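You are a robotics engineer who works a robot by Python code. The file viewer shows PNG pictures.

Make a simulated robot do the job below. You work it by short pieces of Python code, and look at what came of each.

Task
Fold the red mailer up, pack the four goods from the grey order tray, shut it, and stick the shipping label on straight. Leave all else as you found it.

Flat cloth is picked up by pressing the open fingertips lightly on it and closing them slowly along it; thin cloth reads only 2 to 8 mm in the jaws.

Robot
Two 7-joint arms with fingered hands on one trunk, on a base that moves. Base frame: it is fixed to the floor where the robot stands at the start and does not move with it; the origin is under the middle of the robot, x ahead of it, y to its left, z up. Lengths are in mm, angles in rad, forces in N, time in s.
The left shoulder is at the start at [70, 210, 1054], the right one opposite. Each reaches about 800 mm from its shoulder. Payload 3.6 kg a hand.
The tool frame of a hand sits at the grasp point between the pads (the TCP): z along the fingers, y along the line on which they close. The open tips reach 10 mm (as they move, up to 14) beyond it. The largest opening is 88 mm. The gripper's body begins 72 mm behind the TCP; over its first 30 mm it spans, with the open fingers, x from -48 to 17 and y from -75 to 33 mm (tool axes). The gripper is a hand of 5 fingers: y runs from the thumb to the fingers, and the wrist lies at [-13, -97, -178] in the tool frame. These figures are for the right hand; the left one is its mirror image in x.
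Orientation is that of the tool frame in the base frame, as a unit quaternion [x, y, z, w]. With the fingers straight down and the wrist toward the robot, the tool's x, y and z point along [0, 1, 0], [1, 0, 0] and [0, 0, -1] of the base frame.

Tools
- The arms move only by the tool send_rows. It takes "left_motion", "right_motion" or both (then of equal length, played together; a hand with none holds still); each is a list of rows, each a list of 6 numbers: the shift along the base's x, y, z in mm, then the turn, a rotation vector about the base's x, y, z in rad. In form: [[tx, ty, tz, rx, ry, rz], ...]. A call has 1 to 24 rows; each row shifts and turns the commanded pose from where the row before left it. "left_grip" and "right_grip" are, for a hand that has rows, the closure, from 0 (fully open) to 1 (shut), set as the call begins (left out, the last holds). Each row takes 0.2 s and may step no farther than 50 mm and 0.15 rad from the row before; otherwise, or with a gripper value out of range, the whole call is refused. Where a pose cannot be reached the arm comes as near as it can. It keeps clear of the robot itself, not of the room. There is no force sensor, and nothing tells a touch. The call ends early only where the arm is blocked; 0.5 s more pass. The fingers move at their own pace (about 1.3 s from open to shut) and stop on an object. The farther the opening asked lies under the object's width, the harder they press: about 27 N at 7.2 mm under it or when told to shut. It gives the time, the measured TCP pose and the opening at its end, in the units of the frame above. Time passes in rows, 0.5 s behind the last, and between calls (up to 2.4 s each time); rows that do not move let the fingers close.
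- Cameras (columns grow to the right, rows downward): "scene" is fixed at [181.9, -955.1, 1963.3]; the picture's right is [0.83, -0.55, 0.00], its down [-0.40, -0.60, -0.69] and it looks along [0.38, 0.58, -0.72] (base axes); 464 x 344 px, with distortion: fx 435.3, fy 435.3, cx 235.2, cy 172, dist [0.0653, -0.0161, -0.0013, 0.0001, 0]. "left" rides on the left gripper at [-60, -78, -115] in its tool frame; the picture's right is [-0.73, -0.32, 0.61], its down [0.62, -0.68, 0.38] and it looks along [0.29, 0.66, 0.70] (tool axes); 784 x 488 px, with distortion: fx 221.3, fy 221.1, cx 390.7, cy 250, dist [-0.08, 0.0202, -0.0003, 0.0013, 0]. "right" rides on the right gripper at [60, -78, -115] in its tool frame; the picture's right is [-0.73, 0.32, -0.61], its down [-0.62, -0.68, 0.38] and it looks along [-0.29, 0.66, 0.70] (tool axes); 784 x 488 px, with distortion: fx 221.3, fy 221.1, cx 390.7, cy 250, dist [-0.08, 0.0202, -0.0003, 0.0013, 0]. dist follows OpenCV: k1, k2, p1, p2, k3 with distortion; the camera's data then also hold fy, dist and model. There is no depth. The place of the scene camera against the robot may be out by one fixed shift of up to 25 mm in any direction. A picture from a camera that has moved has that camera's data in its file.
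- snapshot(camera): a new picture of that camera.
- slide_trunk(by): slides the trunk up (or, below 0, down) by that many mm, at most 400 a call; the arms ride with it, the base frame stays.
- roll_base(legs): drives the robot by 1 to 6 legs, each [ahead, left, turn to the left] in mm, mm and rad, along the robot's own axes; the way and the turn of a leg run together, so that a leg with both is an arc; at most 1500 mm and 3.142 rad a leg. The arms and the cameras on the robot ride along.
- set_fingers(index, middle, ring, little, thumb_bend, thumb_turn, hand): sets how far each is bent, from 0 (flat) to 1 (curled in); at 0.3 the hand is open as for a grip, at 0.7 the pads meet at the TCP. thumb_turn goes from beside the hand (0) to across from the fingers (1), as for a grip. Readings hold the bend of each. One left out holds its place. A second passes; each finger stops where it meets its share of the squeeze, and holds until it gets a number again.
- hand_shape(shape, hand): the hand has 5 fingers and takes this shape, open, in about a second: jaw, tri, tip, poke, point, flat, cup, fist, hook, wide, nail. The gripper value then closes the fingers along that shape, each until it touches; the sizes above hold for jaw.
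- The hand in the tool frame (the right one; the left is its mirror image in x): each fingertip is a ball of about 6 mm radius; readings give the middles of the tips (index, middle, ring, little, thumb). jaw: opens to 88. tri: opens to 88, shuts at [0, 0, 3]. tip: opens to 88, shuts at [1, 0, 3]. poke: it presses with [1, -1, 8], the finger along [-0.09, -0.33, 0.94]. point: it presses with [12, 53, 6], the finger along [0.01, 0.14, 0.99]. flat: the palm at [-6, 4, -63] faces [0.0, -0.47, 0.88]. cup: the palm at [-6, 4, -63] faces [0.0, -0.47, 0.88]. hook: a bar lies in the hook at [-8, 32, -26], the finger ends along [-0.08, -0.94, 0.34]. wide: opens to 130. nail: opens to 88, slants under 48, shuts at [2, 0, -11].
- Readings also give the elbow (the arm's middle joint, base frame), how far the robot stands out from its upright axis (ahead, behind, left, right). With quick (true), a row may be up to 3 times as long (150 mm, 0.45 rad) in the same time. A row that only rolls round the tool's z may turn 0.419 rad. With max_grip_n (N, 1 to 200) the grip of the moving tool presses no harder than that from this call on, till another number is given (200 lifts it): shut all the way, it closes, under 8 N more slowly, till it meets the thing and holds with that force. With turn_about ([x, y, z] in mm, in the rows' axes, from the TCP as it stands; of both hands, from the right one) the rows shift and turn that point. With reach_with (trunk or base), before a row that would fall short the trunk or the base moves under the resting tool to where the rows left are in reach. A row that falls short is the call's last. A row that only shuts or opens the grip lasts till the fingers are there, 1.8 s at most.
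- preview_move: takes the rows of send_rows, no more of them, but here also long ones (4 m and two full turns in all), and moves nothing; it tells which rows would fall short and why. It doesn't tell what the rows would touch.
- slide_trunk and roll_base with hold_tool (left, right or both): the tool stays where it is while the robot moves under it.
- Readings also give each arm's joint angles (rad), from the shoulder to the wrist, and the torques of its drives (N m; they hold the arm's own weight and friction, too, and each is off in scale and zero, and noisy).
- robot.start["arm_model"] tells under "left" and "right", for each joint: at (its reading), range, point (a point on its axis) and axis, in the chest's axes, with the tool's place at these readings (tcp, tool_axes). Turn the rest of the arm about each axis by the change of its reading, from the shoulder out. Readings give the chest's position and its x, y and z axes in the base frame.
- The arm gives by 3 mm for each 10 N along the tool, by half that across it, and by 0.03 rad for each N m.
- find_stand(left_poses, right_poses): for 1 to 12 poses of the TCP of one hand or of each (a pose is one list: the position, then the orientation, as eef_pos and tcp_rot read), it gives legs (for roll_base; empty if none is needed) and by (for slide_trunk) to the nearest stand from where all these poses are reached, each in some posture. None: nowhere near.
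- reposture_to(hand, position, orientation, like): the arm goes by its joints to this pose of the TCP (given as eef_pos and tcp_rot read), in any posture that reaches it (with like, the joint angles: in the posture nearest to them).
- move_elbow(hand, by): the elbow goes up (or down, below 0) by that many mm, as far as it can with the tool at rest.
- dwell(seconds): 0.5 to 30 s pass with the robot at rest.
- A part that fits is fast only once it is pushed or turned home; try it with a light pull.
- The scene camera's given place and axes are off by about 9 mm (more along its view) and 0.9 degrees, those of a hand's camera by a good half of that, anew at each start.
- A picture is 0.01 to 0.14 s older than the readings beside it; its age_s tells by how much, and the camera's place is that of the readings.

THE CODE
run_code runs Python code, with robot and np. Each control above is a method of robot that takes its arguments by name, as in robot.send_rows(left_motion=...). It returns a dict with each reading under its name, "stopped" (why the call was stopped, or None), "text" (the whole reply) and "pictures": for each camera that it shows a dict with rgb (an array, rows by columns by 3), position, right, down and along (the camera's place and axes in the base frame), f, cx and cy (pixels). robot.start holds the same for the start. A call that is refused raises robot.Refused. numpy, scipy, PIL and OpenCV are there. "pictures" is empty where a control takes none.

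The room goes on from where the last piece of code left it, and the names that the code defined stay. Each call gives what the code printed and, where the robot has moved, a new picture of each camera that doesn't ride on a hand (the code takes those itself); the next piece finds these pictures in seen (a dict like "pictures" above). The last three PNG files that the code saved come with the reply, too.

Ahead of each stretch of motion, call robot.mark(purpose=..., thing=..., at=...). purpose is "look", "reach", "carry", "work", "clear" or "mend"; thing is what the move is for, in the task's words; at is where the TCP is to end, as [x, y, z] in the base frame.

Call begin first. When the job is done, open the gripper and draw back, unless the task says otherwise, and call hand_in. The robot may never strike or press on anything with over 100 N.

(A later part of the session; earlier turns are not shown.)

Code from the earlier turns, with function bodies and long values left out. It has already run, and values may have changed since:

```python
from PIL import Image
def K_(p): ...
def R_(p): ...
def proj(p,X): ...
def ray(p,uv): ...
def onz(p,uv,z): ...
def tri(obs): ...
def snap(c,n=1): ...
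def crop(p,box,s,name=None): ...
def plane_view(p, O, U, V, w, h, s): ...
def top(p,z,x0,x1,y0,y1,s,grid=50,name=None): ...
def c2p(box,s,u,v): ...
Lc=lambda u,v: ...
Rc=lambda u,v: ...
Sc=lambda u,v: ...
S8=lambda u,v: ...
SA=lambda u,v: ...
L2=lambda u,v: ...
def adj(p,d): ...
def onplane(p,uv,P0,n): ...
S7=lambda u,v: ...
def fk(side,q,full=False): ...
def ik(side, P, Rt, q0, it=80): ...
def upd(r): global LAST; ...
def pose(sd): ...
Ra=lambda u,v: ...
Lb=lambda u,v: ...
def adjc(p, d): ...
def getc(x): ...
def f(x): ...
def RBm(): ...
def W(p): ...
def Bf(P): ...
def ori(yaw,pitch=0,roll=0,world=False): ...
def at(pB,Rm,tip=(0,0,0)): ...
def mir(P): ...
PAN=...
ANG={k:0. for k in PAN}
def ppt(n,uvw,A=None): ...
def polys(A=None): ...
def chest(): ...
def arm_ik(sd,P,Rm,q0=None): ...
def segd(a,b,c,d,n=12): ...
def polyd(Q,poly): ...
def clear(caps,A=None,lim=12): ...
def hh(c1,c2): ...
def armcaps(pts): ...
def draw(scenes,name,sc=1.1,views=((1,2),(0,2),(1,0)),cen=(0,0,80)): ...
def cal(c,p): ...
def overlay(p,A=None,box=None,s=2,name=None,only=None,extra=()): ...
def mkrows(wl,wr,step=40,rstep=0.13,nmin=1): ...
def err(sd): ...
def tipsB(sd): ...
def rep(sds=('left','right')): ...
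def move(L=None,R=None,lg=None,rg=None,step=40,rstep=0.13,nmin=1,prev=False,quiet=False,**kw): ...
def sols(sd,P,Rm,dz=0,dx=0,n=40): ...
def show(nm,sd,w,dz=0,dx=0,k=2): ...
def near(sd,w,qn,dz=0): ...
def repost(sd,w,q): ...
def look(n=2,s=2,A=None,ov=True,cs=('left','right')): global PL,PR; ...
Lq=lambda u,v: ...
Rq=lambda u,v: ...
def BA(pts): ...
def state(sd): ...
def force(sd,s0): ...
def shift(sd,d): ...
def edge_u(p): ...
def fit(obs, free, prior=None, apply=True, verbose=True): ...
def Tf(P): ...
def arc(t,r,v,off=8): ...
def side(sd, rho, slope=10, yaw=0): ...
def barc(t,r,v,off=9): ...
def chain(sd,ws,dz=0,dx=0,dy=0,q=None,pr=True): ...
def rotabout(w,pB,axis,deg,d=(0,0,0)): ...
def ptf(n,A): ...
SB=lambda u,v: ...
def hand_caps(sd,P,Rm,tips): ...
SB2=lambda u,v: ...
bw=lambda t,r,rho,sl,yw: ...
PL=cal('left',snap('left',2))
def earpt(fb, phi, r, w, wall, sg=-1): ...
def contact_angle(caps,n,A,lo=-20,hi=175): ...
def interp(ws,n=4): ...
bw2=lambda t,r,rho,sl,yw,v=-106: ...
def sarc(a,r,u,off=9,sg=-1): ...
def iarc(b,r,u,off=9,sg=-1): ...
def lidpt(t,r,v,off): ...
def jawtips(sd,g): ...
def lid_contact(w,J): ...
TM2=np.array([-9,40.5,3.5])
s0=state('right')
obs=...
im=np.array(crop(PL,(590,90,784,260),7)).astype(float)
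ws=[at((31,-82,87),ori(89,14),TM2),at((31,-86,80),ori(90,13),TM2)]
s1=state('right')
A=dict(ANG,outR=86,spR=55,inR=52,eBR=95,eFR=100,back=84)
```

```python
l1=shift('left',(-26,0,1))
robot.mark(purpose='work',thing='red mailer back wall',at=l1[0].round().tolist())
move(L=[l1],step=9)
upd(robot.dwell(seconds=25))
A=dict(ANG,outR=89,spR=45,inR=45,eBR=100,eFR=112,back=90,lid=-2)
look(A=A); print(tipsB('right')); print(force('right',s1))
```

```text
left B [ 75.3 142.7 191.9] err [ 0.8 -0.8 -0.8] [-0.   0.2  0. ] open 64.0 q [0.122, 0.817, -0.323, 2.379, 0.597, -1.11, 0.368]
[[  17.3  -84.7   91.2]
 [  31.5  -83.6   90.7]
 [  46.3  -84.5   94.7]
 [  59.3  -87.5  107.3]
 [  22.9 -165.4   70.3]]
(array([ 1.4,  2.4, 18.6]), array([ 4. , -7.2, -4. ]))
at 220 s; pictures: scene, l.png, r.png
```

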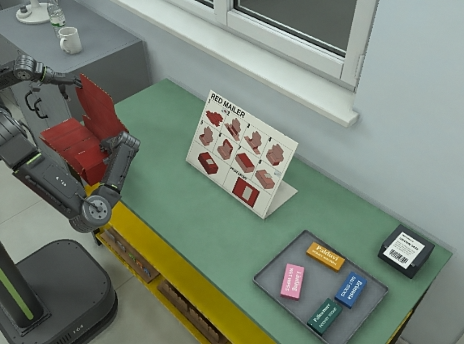

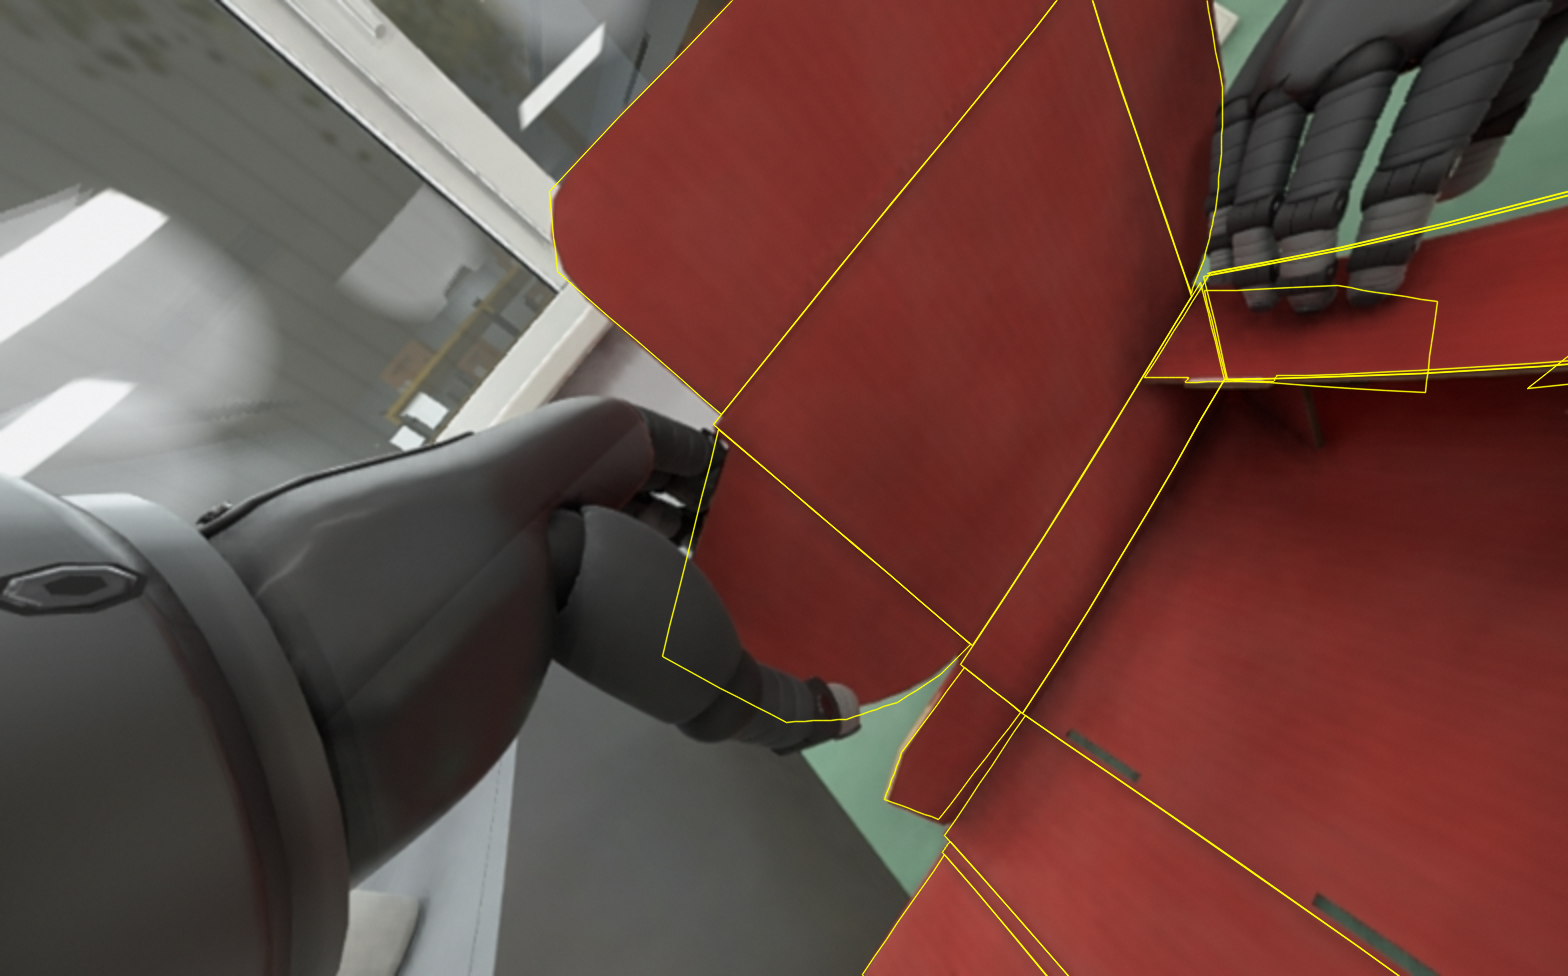

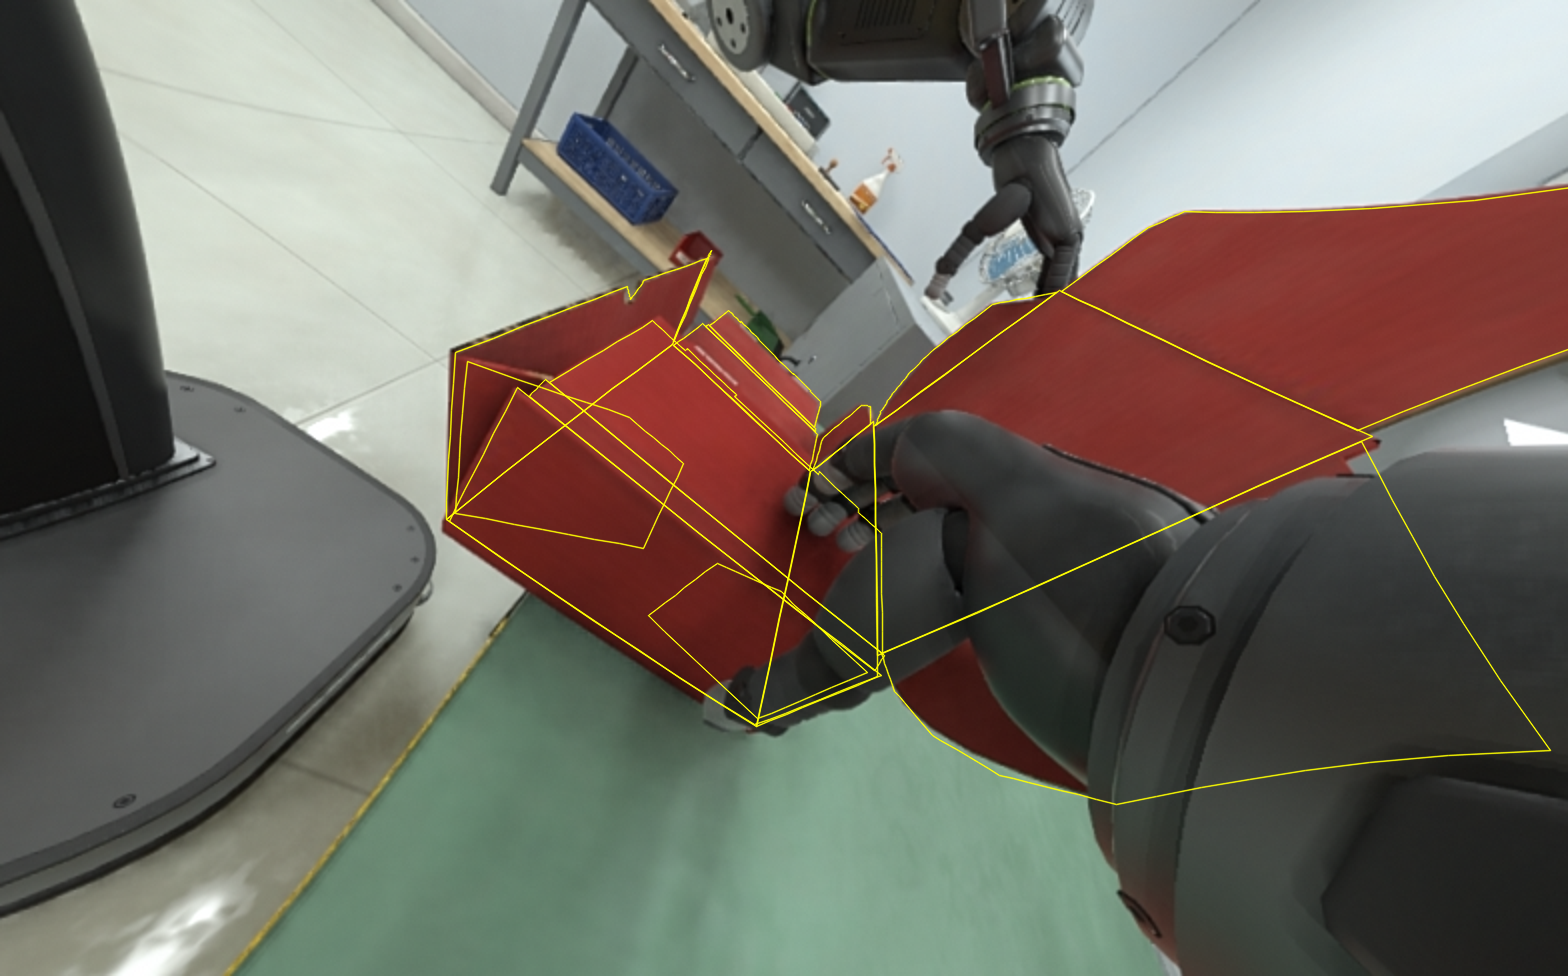

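```python
ws=[at((31,-86,91),ori(90,13),TM2),at((31,-94,91),ori(90,13),TM2),at((31,-102,90),ori(90,13),TM2)]
robot.mark(purpose='mend',thing='red mailer right ears',at=ws[-1][0].round().tolist())
move(R=ws,step=4,rstep=0.06)
print(force('right',s1))
A=dict(ANG,outR=82,spR=48,inR=48,eBR=100,eFR=105,back=90,lid=-2)
look(A=A); print(tipsB('right'))
```

```text
right B [  22.9 -140.4   84.8] err [0.9 1.8 0.5] [ 0.1 -0.2  0.1] open 70.6 q [0.234, 0.763, -0.534, 1.944, 1.492, -1.166, -1.011]
(array([-1. ,  0.8, -0.8]), array([  2.5, -22.6,  -1.9]))
[[  17.4  -99.4   91.3]
 [  32.   -98.6   91.9]
 [  46.4  -99.1   94.6]
 [  59.4 -101.8  107.2]
 [  22.8 -180.7   72.6]]
at 223 s; pictures: scene, l.png, r.png
```

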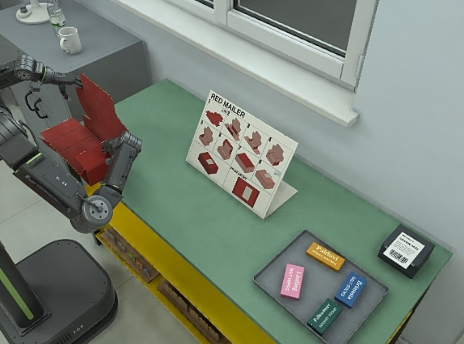

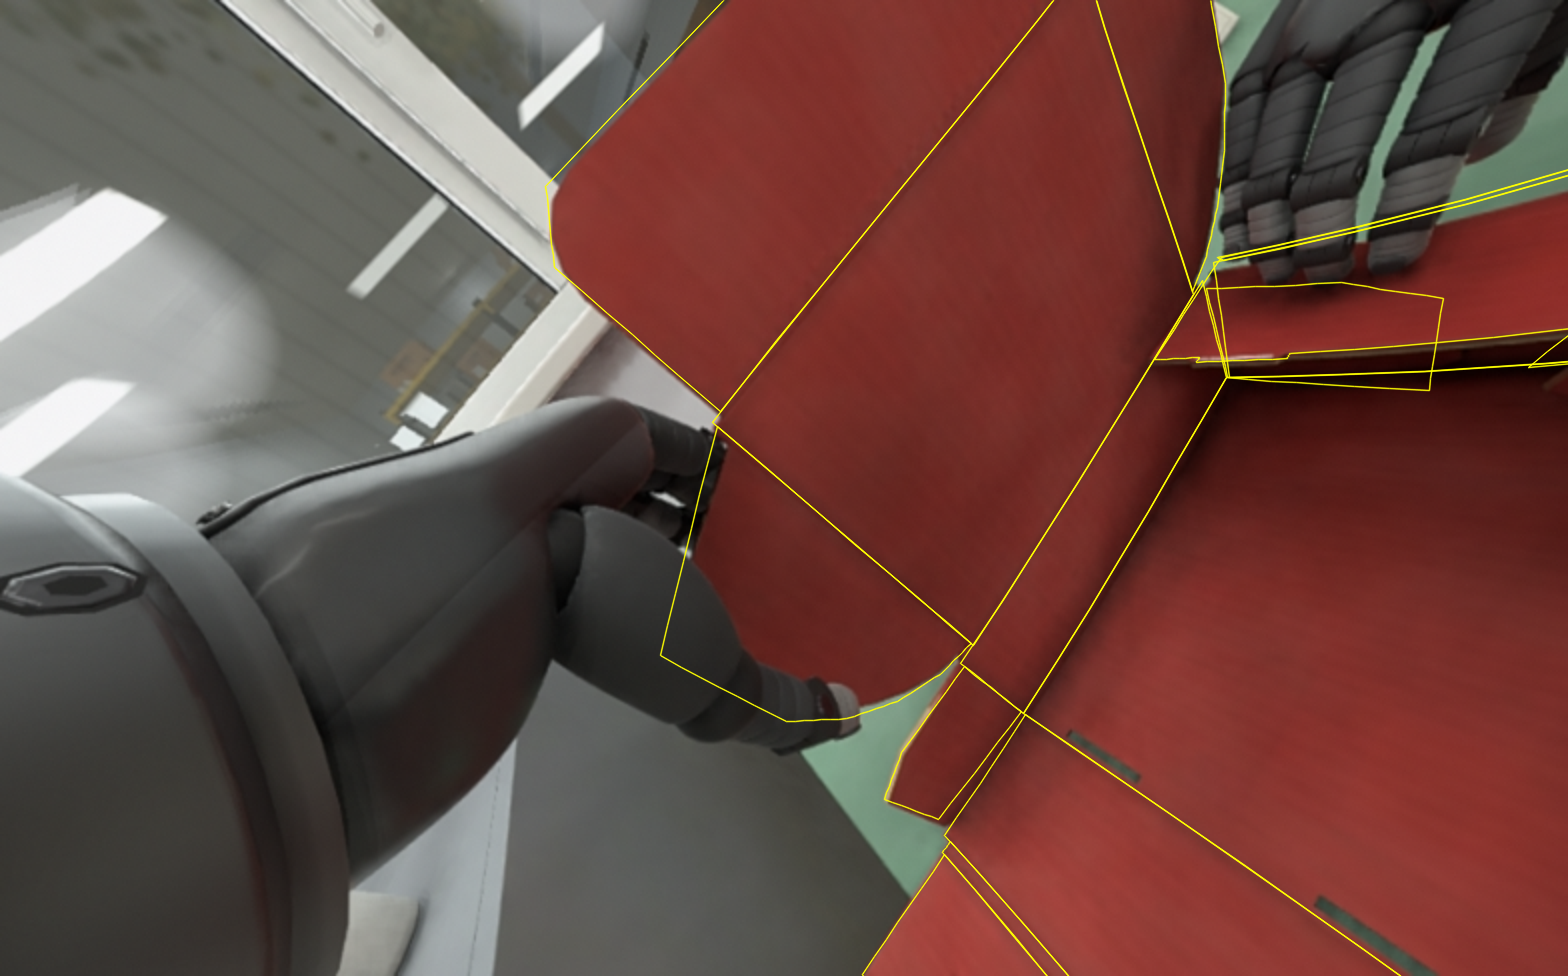

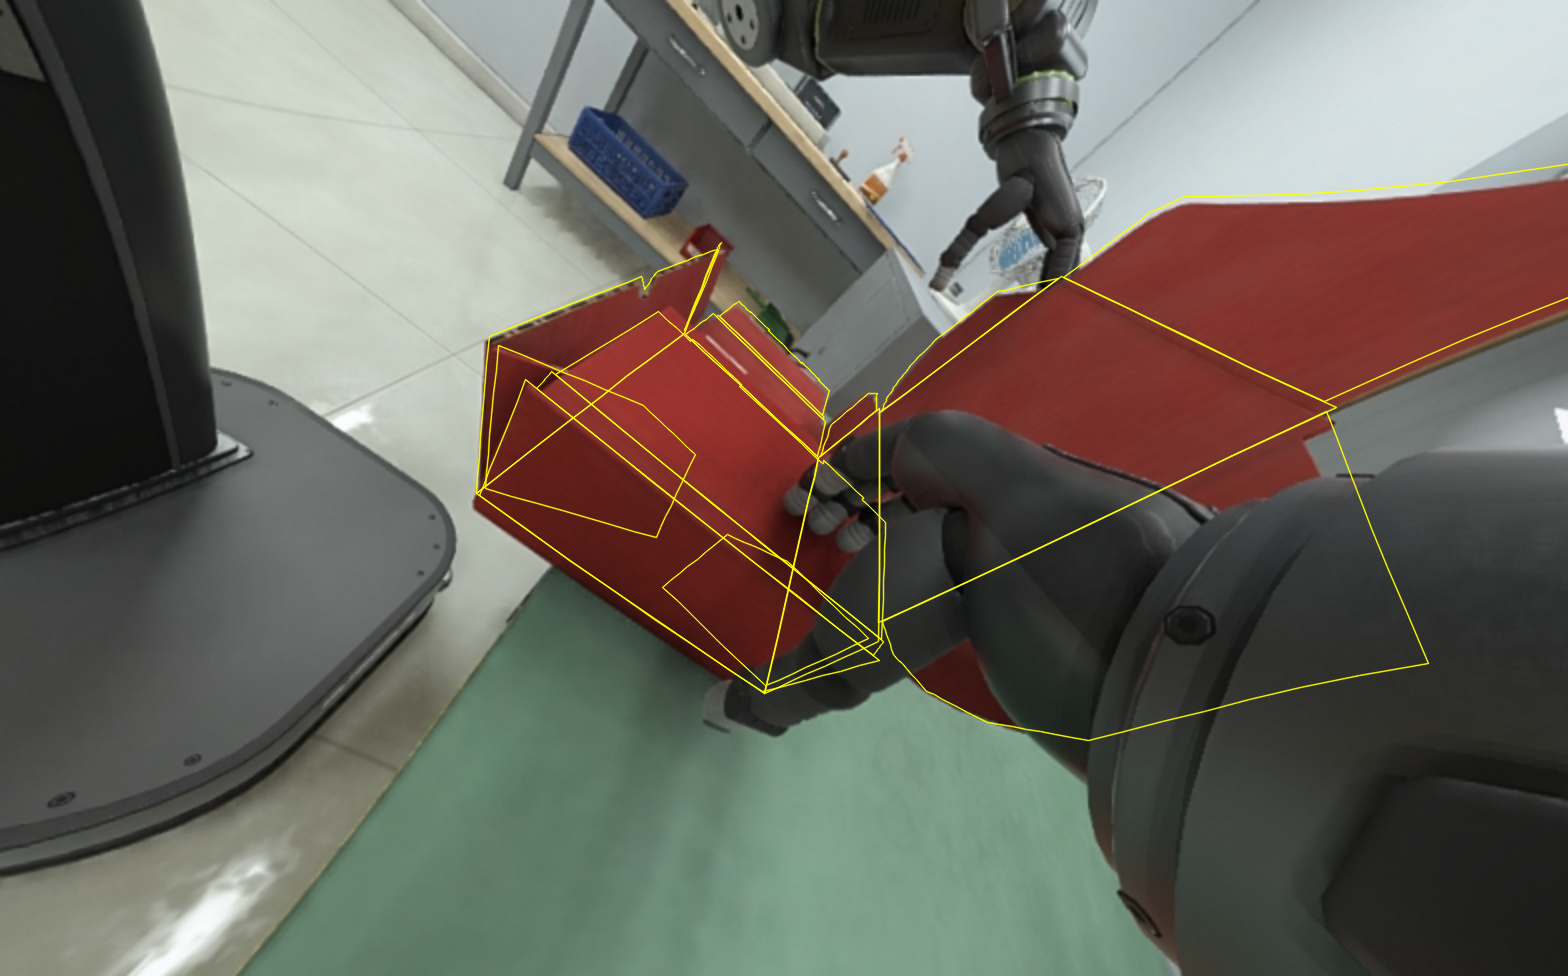

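```python
ANG.update(A)
PL=cal('left',snap('left',6)); PR=cal('right',snap('right',4))
def gam(im,g=0.5): return np.clip((np.array(im)/255)**g*255,0,255).astype(np.uint8)
Image.fromarray(gam(crop(PL,(570,110,784,240),7),0.45)).save('l.png')
overlay(PL,dict(ANG,eBR=90,eFR=110),box=(570,110,784,240),s=7,name='l2.png',only=['eBR','eFR','base'])
overlay(PR,box=(220,130,340,260),s=9,name='r.png',only=['eFR','front'])
```

```text
at 223 s; pictures: l.png, l2.png, r.png
```

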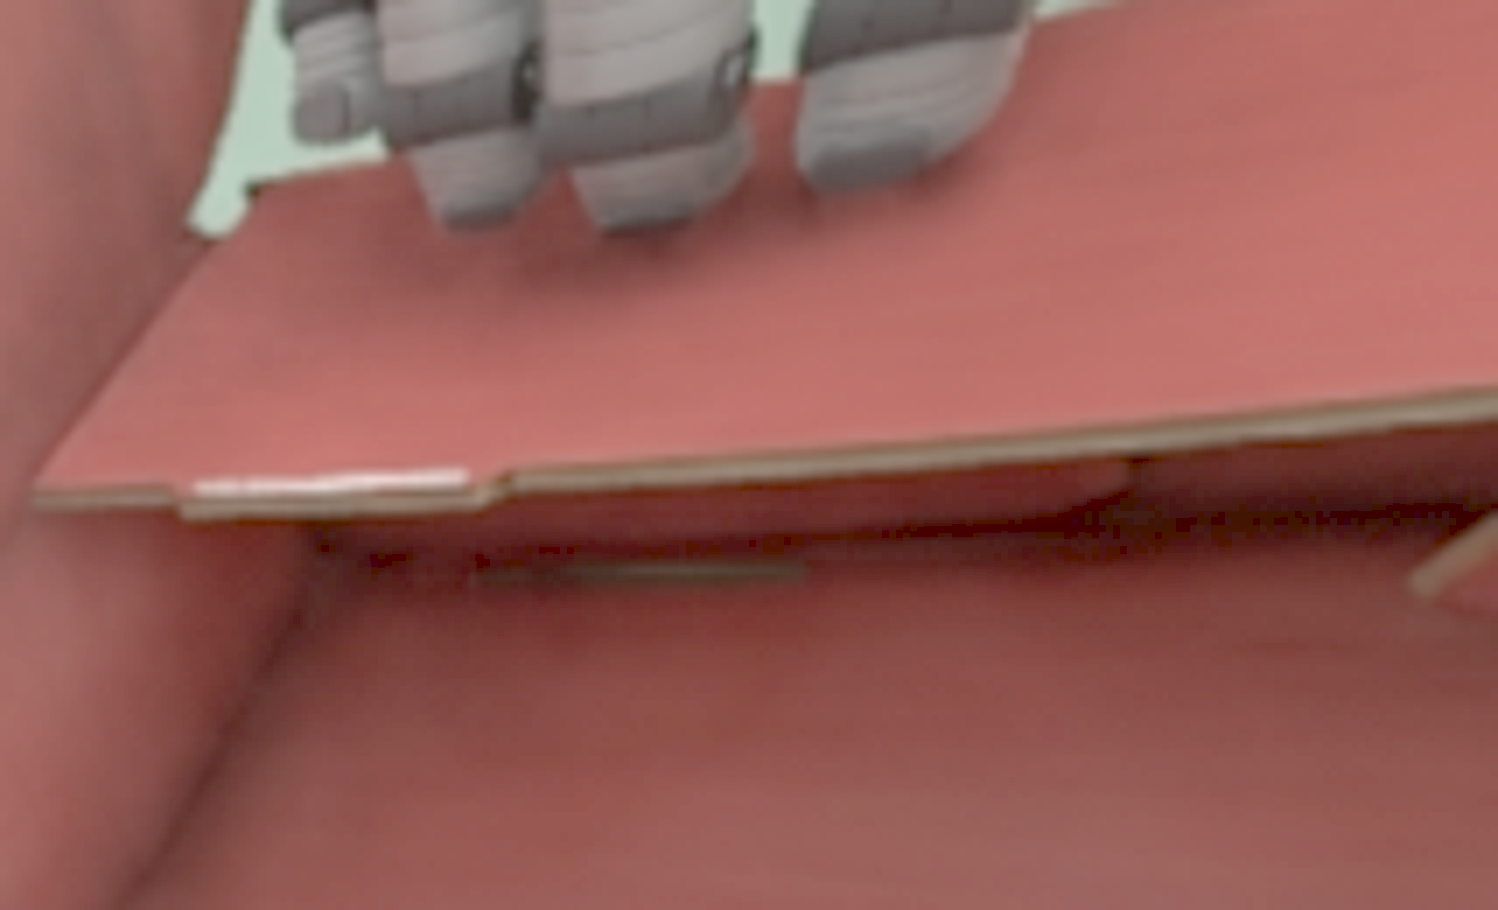

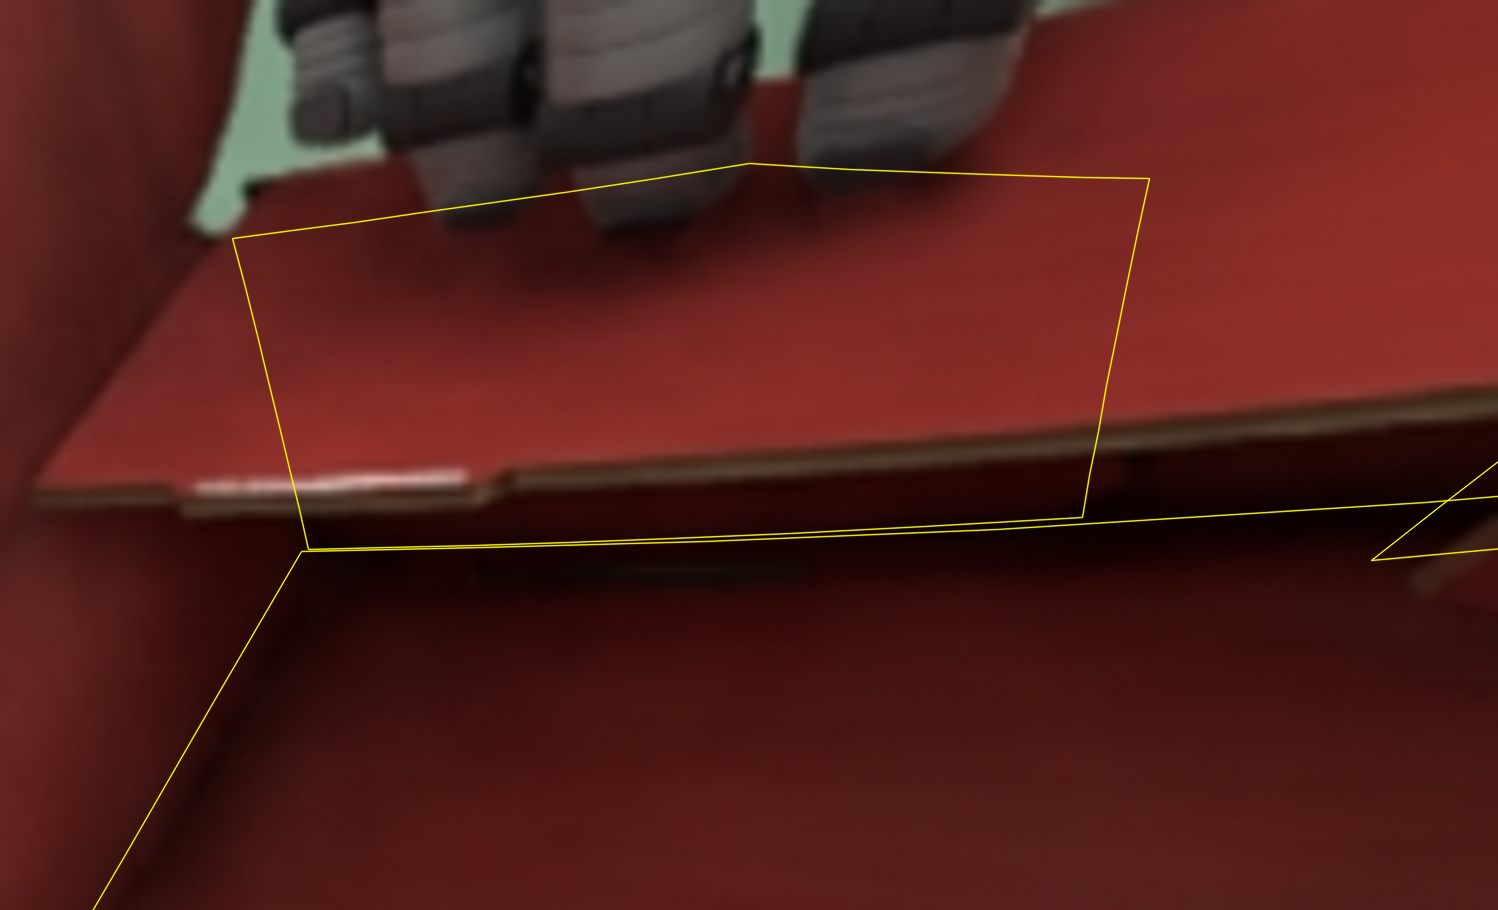

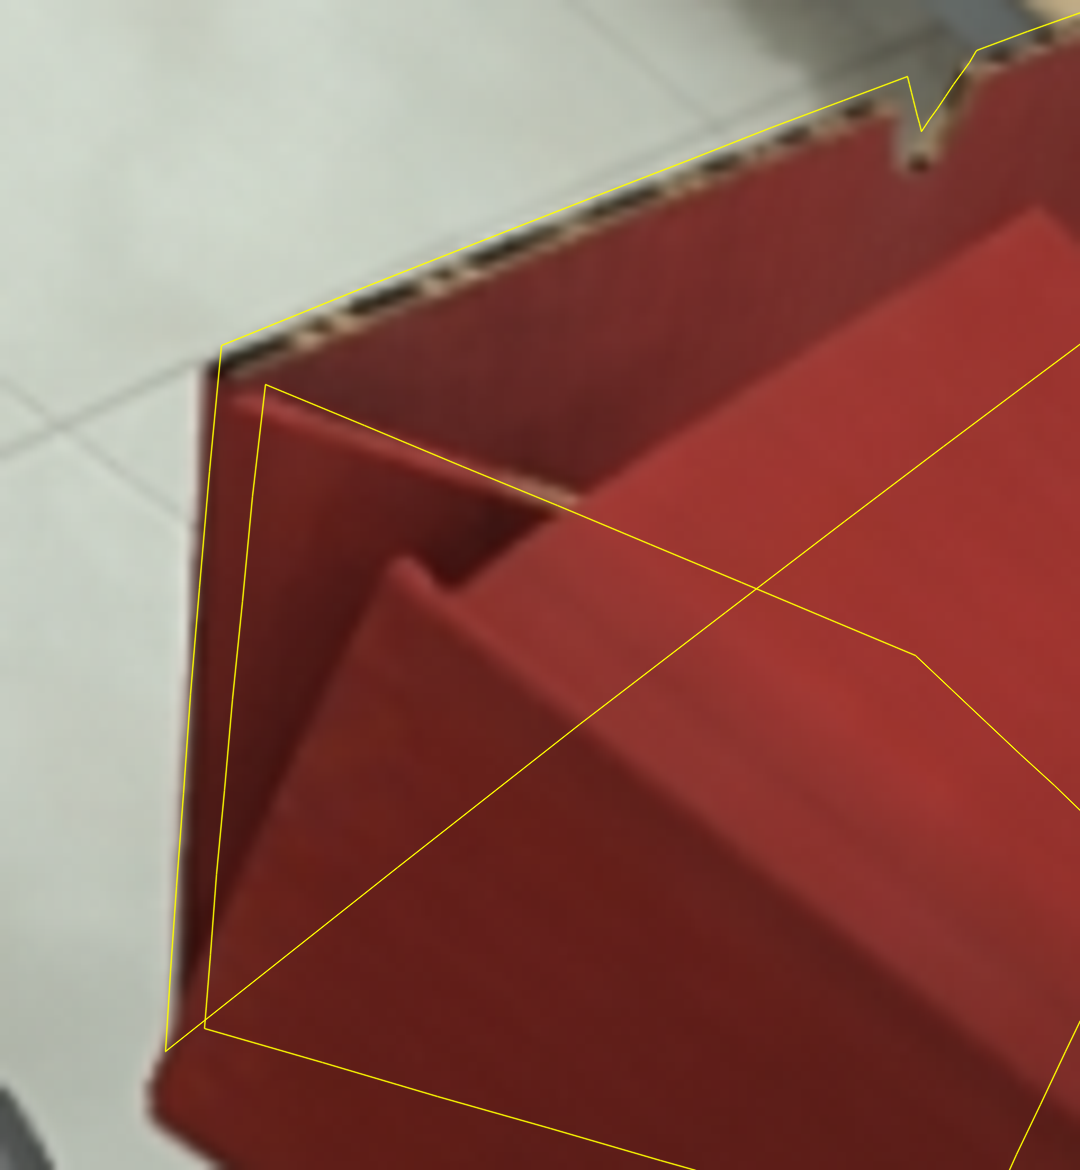

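```python
ws=[at((29,-96,98),ori(90,14),TM2),at((26,-82,101),ori(90,15),TM2),at((23,-68,102),ori(90,16),TM2)]
robot.mark(purpose='mend',thing='red mailer right ears',at=ws[-1][0].round().tolist())
move(R=ws,step=7,rstep=0.06)
A=dict(ANG,outR=90,spR=42,inR=40,eBR=130,eFR=97)
look(A=A,n=4,cs=()); print(tipsB('right'))
Image.fromarray(gam(overlay(PL,A,box=(520,90,784,260),s=5,only=['eBR','eFR','base','inR']),0.55)).save('l.png')
overlay(PR,A,box=(190,130,400,300),s=6,name='r.png',only=['eFR','front','outR','inR'])
```

```text
right B [  15.1 -108.    94.3] err [ 1.1 -0.1  0.1] [-0.1  0.   0.2] open 70.0 q [0.234, 0.712, -0.562, 1.988, 1.456, -1.136, -0.949]
[[   9.5  -67.4  102.8]
 [  24.1  -66.6  103.4]
 [  38.5  -67.2  106. ]
 [  51.6  -70.5  118.5]
 [  15.  -147.7   80.2]]
at 225 s; pictures: scene, l.png, r.png
```

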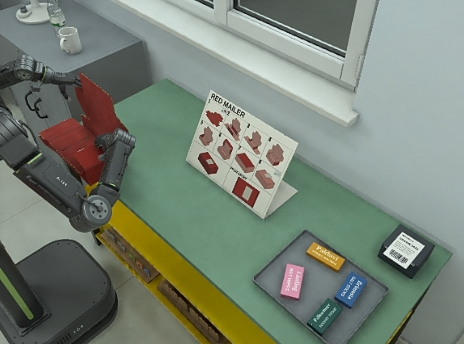

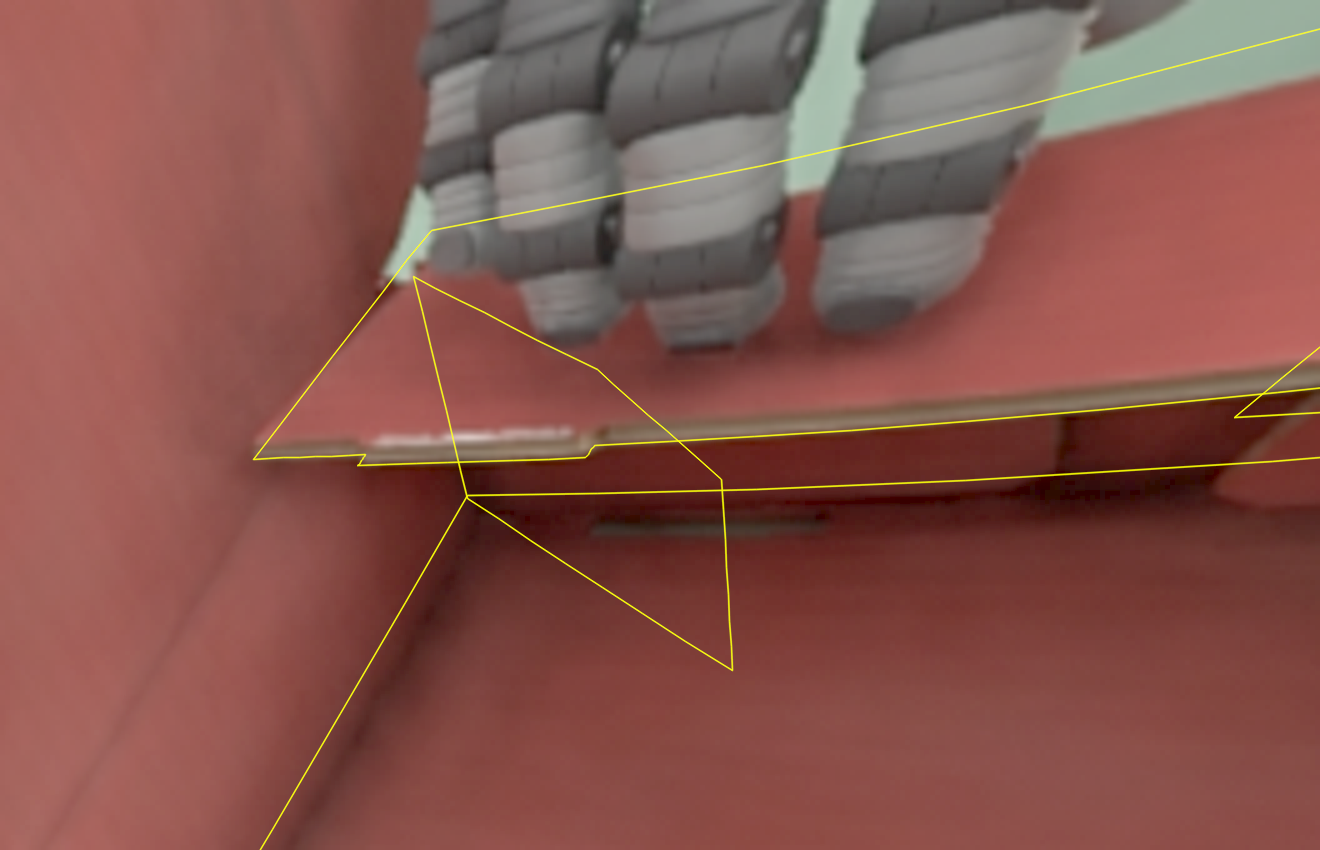

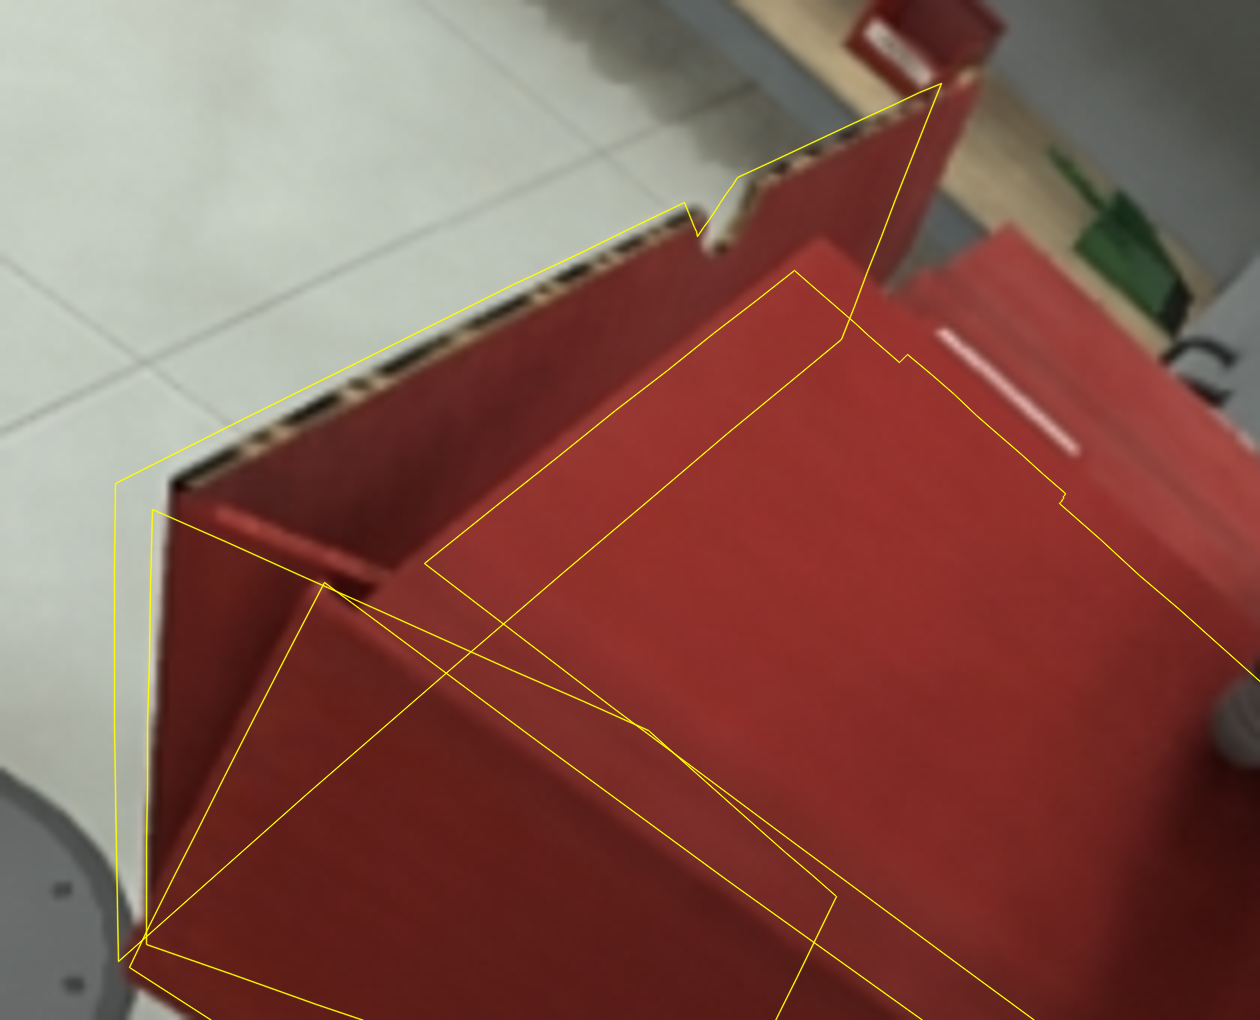

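```python
ws=[at((13,-108,86),ori(90,15)),at((12,-108,76),ori(90,14)),at((11,-107,66),ori(90,12))]
robot.mark(purpose='work',thing='red mailer right inner wall',at=ws[-1][0].round().tolist())
s1=state('right')
move(R=ws,rg=0.4,step=5,rstep=0.06)
print(force('right',s1))
ANG.update(front=80.5)
A=dict(ANG,outR=87,spR=62,inR=58,eBR=92,eFR=93)
look(A=A,n=3,cs=()); print(tipsB('right'))
Image.fromarray(gam(overlay(PL,A,box=(520,90,784,260),s=5,only=['eBR','eFR','base','inR']),0.55)).save('l.png')
overlay(PR,A,box=(190,130,480,380),s=5,name='r.png',only=['eFR','front','outR','inR'])
```

```text
right B [  11.6 -106.    68.2] err [0.6 1.  2.2] [ 0.3  0.1 -0.2] open 53.8 q [0.232, 0.695, -0.611, 1.957, 1.368, -1.126, -0.941]
(array([-0. ,  2.1, -0. ]), array([ -1.8,   0.1, -26.5]))
[[   6.3  -74.3   72.4]
 [  20.9  -72.6   71.7]
 [  34.7  -74.2   75.1]
 [  47.1  -74.7   85.7]
 [  10.8 -141.1   58.5]]
at 227 s; pictures: scene, l.png, r.png
```

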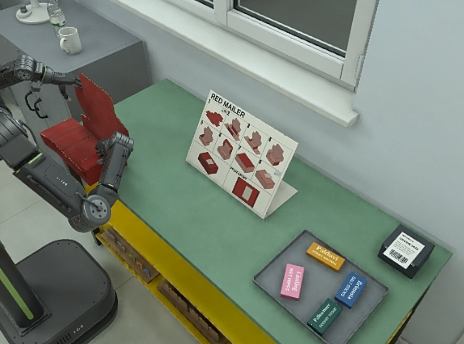

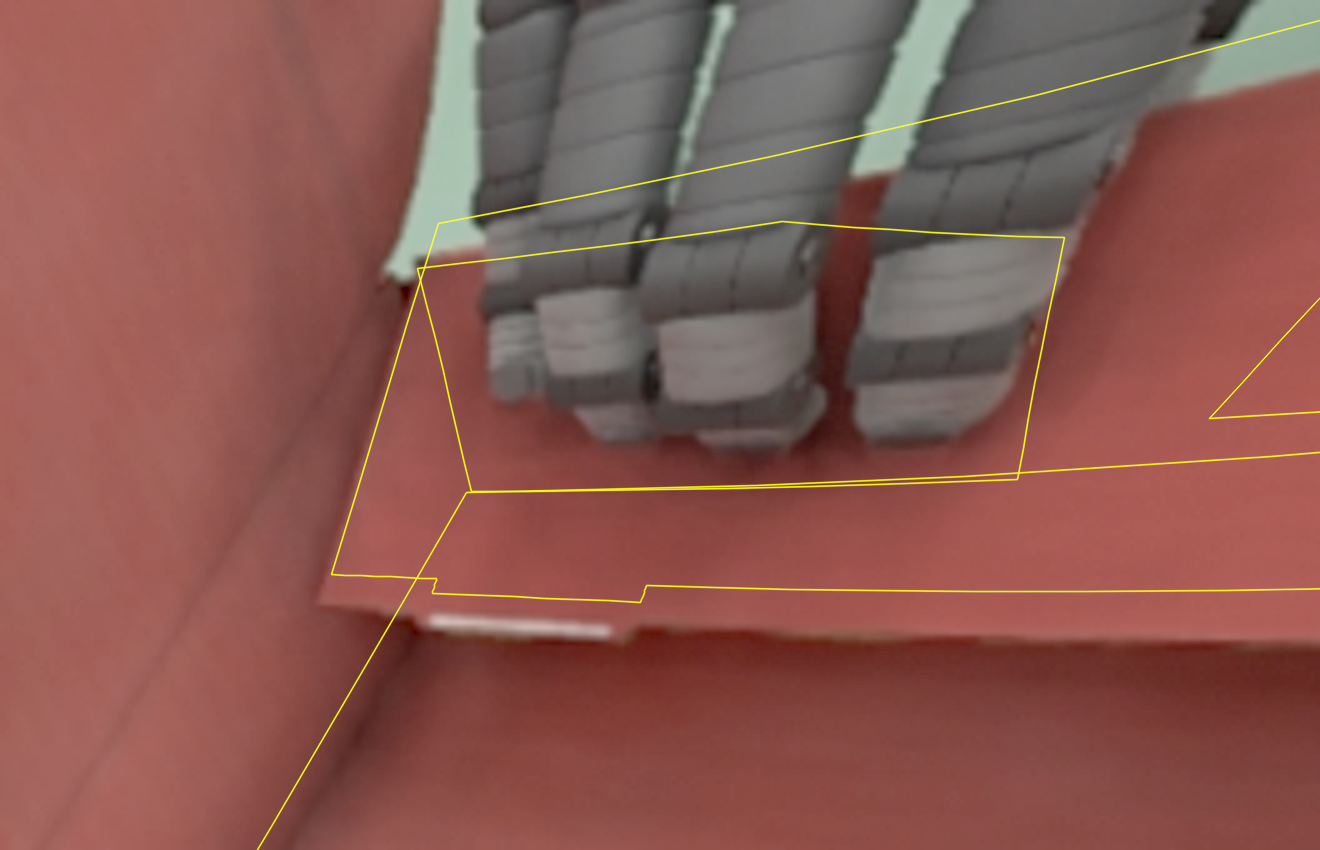

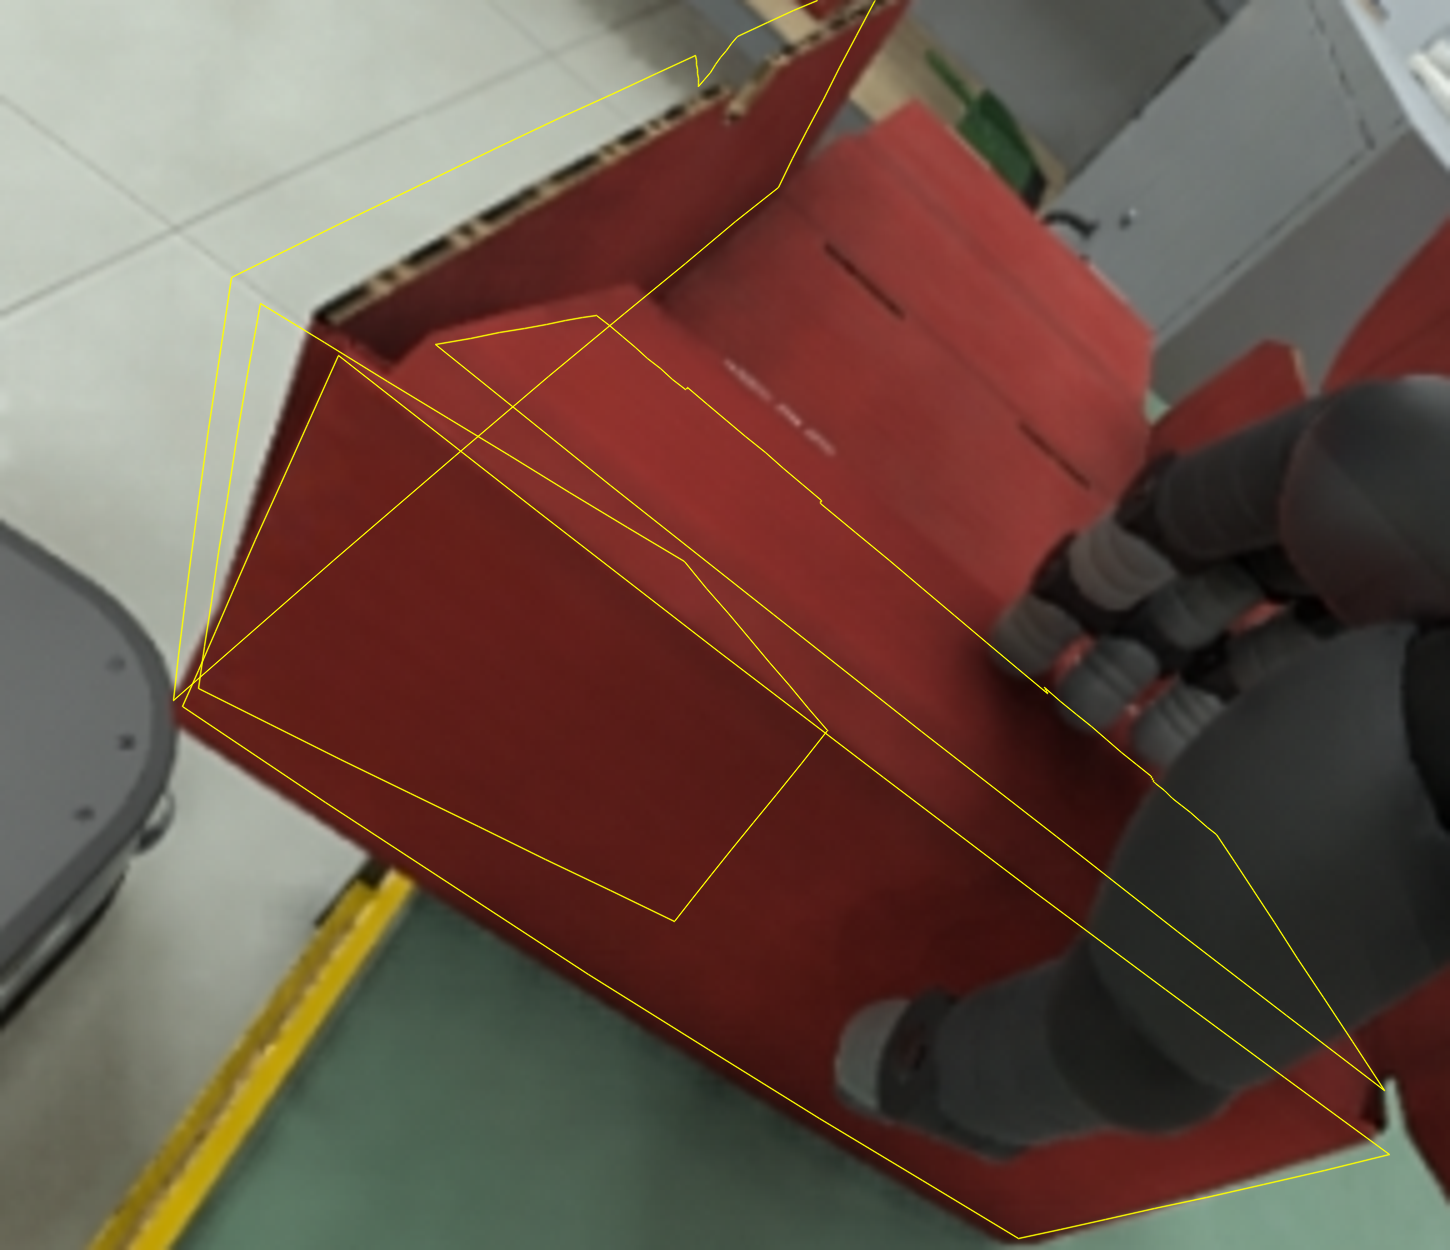

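```python
move(R=[at((9,-108,56),ori(90,8)),at((7,-109,45),ori(90,4))],rg=0.55,step=6,rstep=0.06)
print(force('right',s1),tipsB('right'))
r=move(R=[at((6,-116,38),ori(90,1)),at((5,-122,35),ori(90,0)),at((5,-122,34),ori(90,0))],rg=1.0,step=8,rstep=0.06,nmin=2)
print(force('right',s1)); print(r['text'][:300]); print([k for k in r])
ANG.update(front=87,outR=90,spR=90,inR=90,eBR=90,eFR=90)
look(n=3,cs=()); print(tipsB('right'))
Image.fromarray(gam(overlay(PL,box=(520,90,784,260),s=5,only=['base','inR']),0.55)).save('l.png')
overlay(PR,box=(160,100,480,380),s=4,name='r.png',only=['front','outR','inR'])
```

```text
right B [   9.2 -108.2   45.6] err [2.2 0.8 0.6] [ 0.   0.1 -0.3] open 34.3 q [0.272, 0.67, -0.695, 1.953, 1.201, -1.176, -0.834]
(array([0.2, 0.2, 1.7]), array([ -5.5,  -0.5, -48.9])) [[   4.   -84.9   44.9]
 [  18.   -84.1   43.9]
 [  32.7  -84.5   47.5]
 [  45.5  -88.4   56.8]
 [   8.8 -129.2   42.4]]
right B [   6.3 -118.7   38.3] err [1.3 3.3 4.3] [ 0.2 -0.1 -0.1] open 23.4 q [0.279, 0.686, -0.714, 1.957, 1.159, -1.201, -0.817]
(array([1.8, 4.4, 9. ]), array([ -7.3, -12.4, -56.4]))
clock: 230.1
left_eef_pos: [430.8, 574.2, 953.1]
left_tcp_rot: [0.787, 0.6, 0.088, 0.117]
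left_opening: 62.7
left_shape: jaw
left_bend: [0.42, 0.42, 0.42, 0.43, 0.41, 0.99]
left_fingertips: [[-4.8, 37.2, 4.3], [9.1, 36.8, 3.5], [23.1, 37.5, -0.2], [35.9, 38.1, -11.6], [0.0, -37.0, 2.8]]
left_joint a
['stopped', 'text', 'clock', 'left_eef_pos', 'left_tcp_rot', 'left_opening', 'left_shape', 'left_bend', 'left_fingertips', 'left_joint angles', 'left_joint torques', 'left_elbow', 'right_eef_pos', 'right_tcp_rot', 'right_opening', 'right_shape', 'right_bend', 'right_fingertips', 'right_joint angles', 'right_joint torques', 'right_elbow', "right joints allow a turn about the tool's z of", 'trunk travel left (down, up)', 'robot x, y, heading', 'stands out', 'chest position', 'chest axes', 'pictures']
[[   2.  -100.5   35.5]
 [  15.2 -100.4   36.6]
 [  29.2  -99.8   38.5]
 [  42.3 -103.1   48. ]
 [   5.8 -130.3   37.5]]
at 230 s; pictures: scene, l.png, r.png
```

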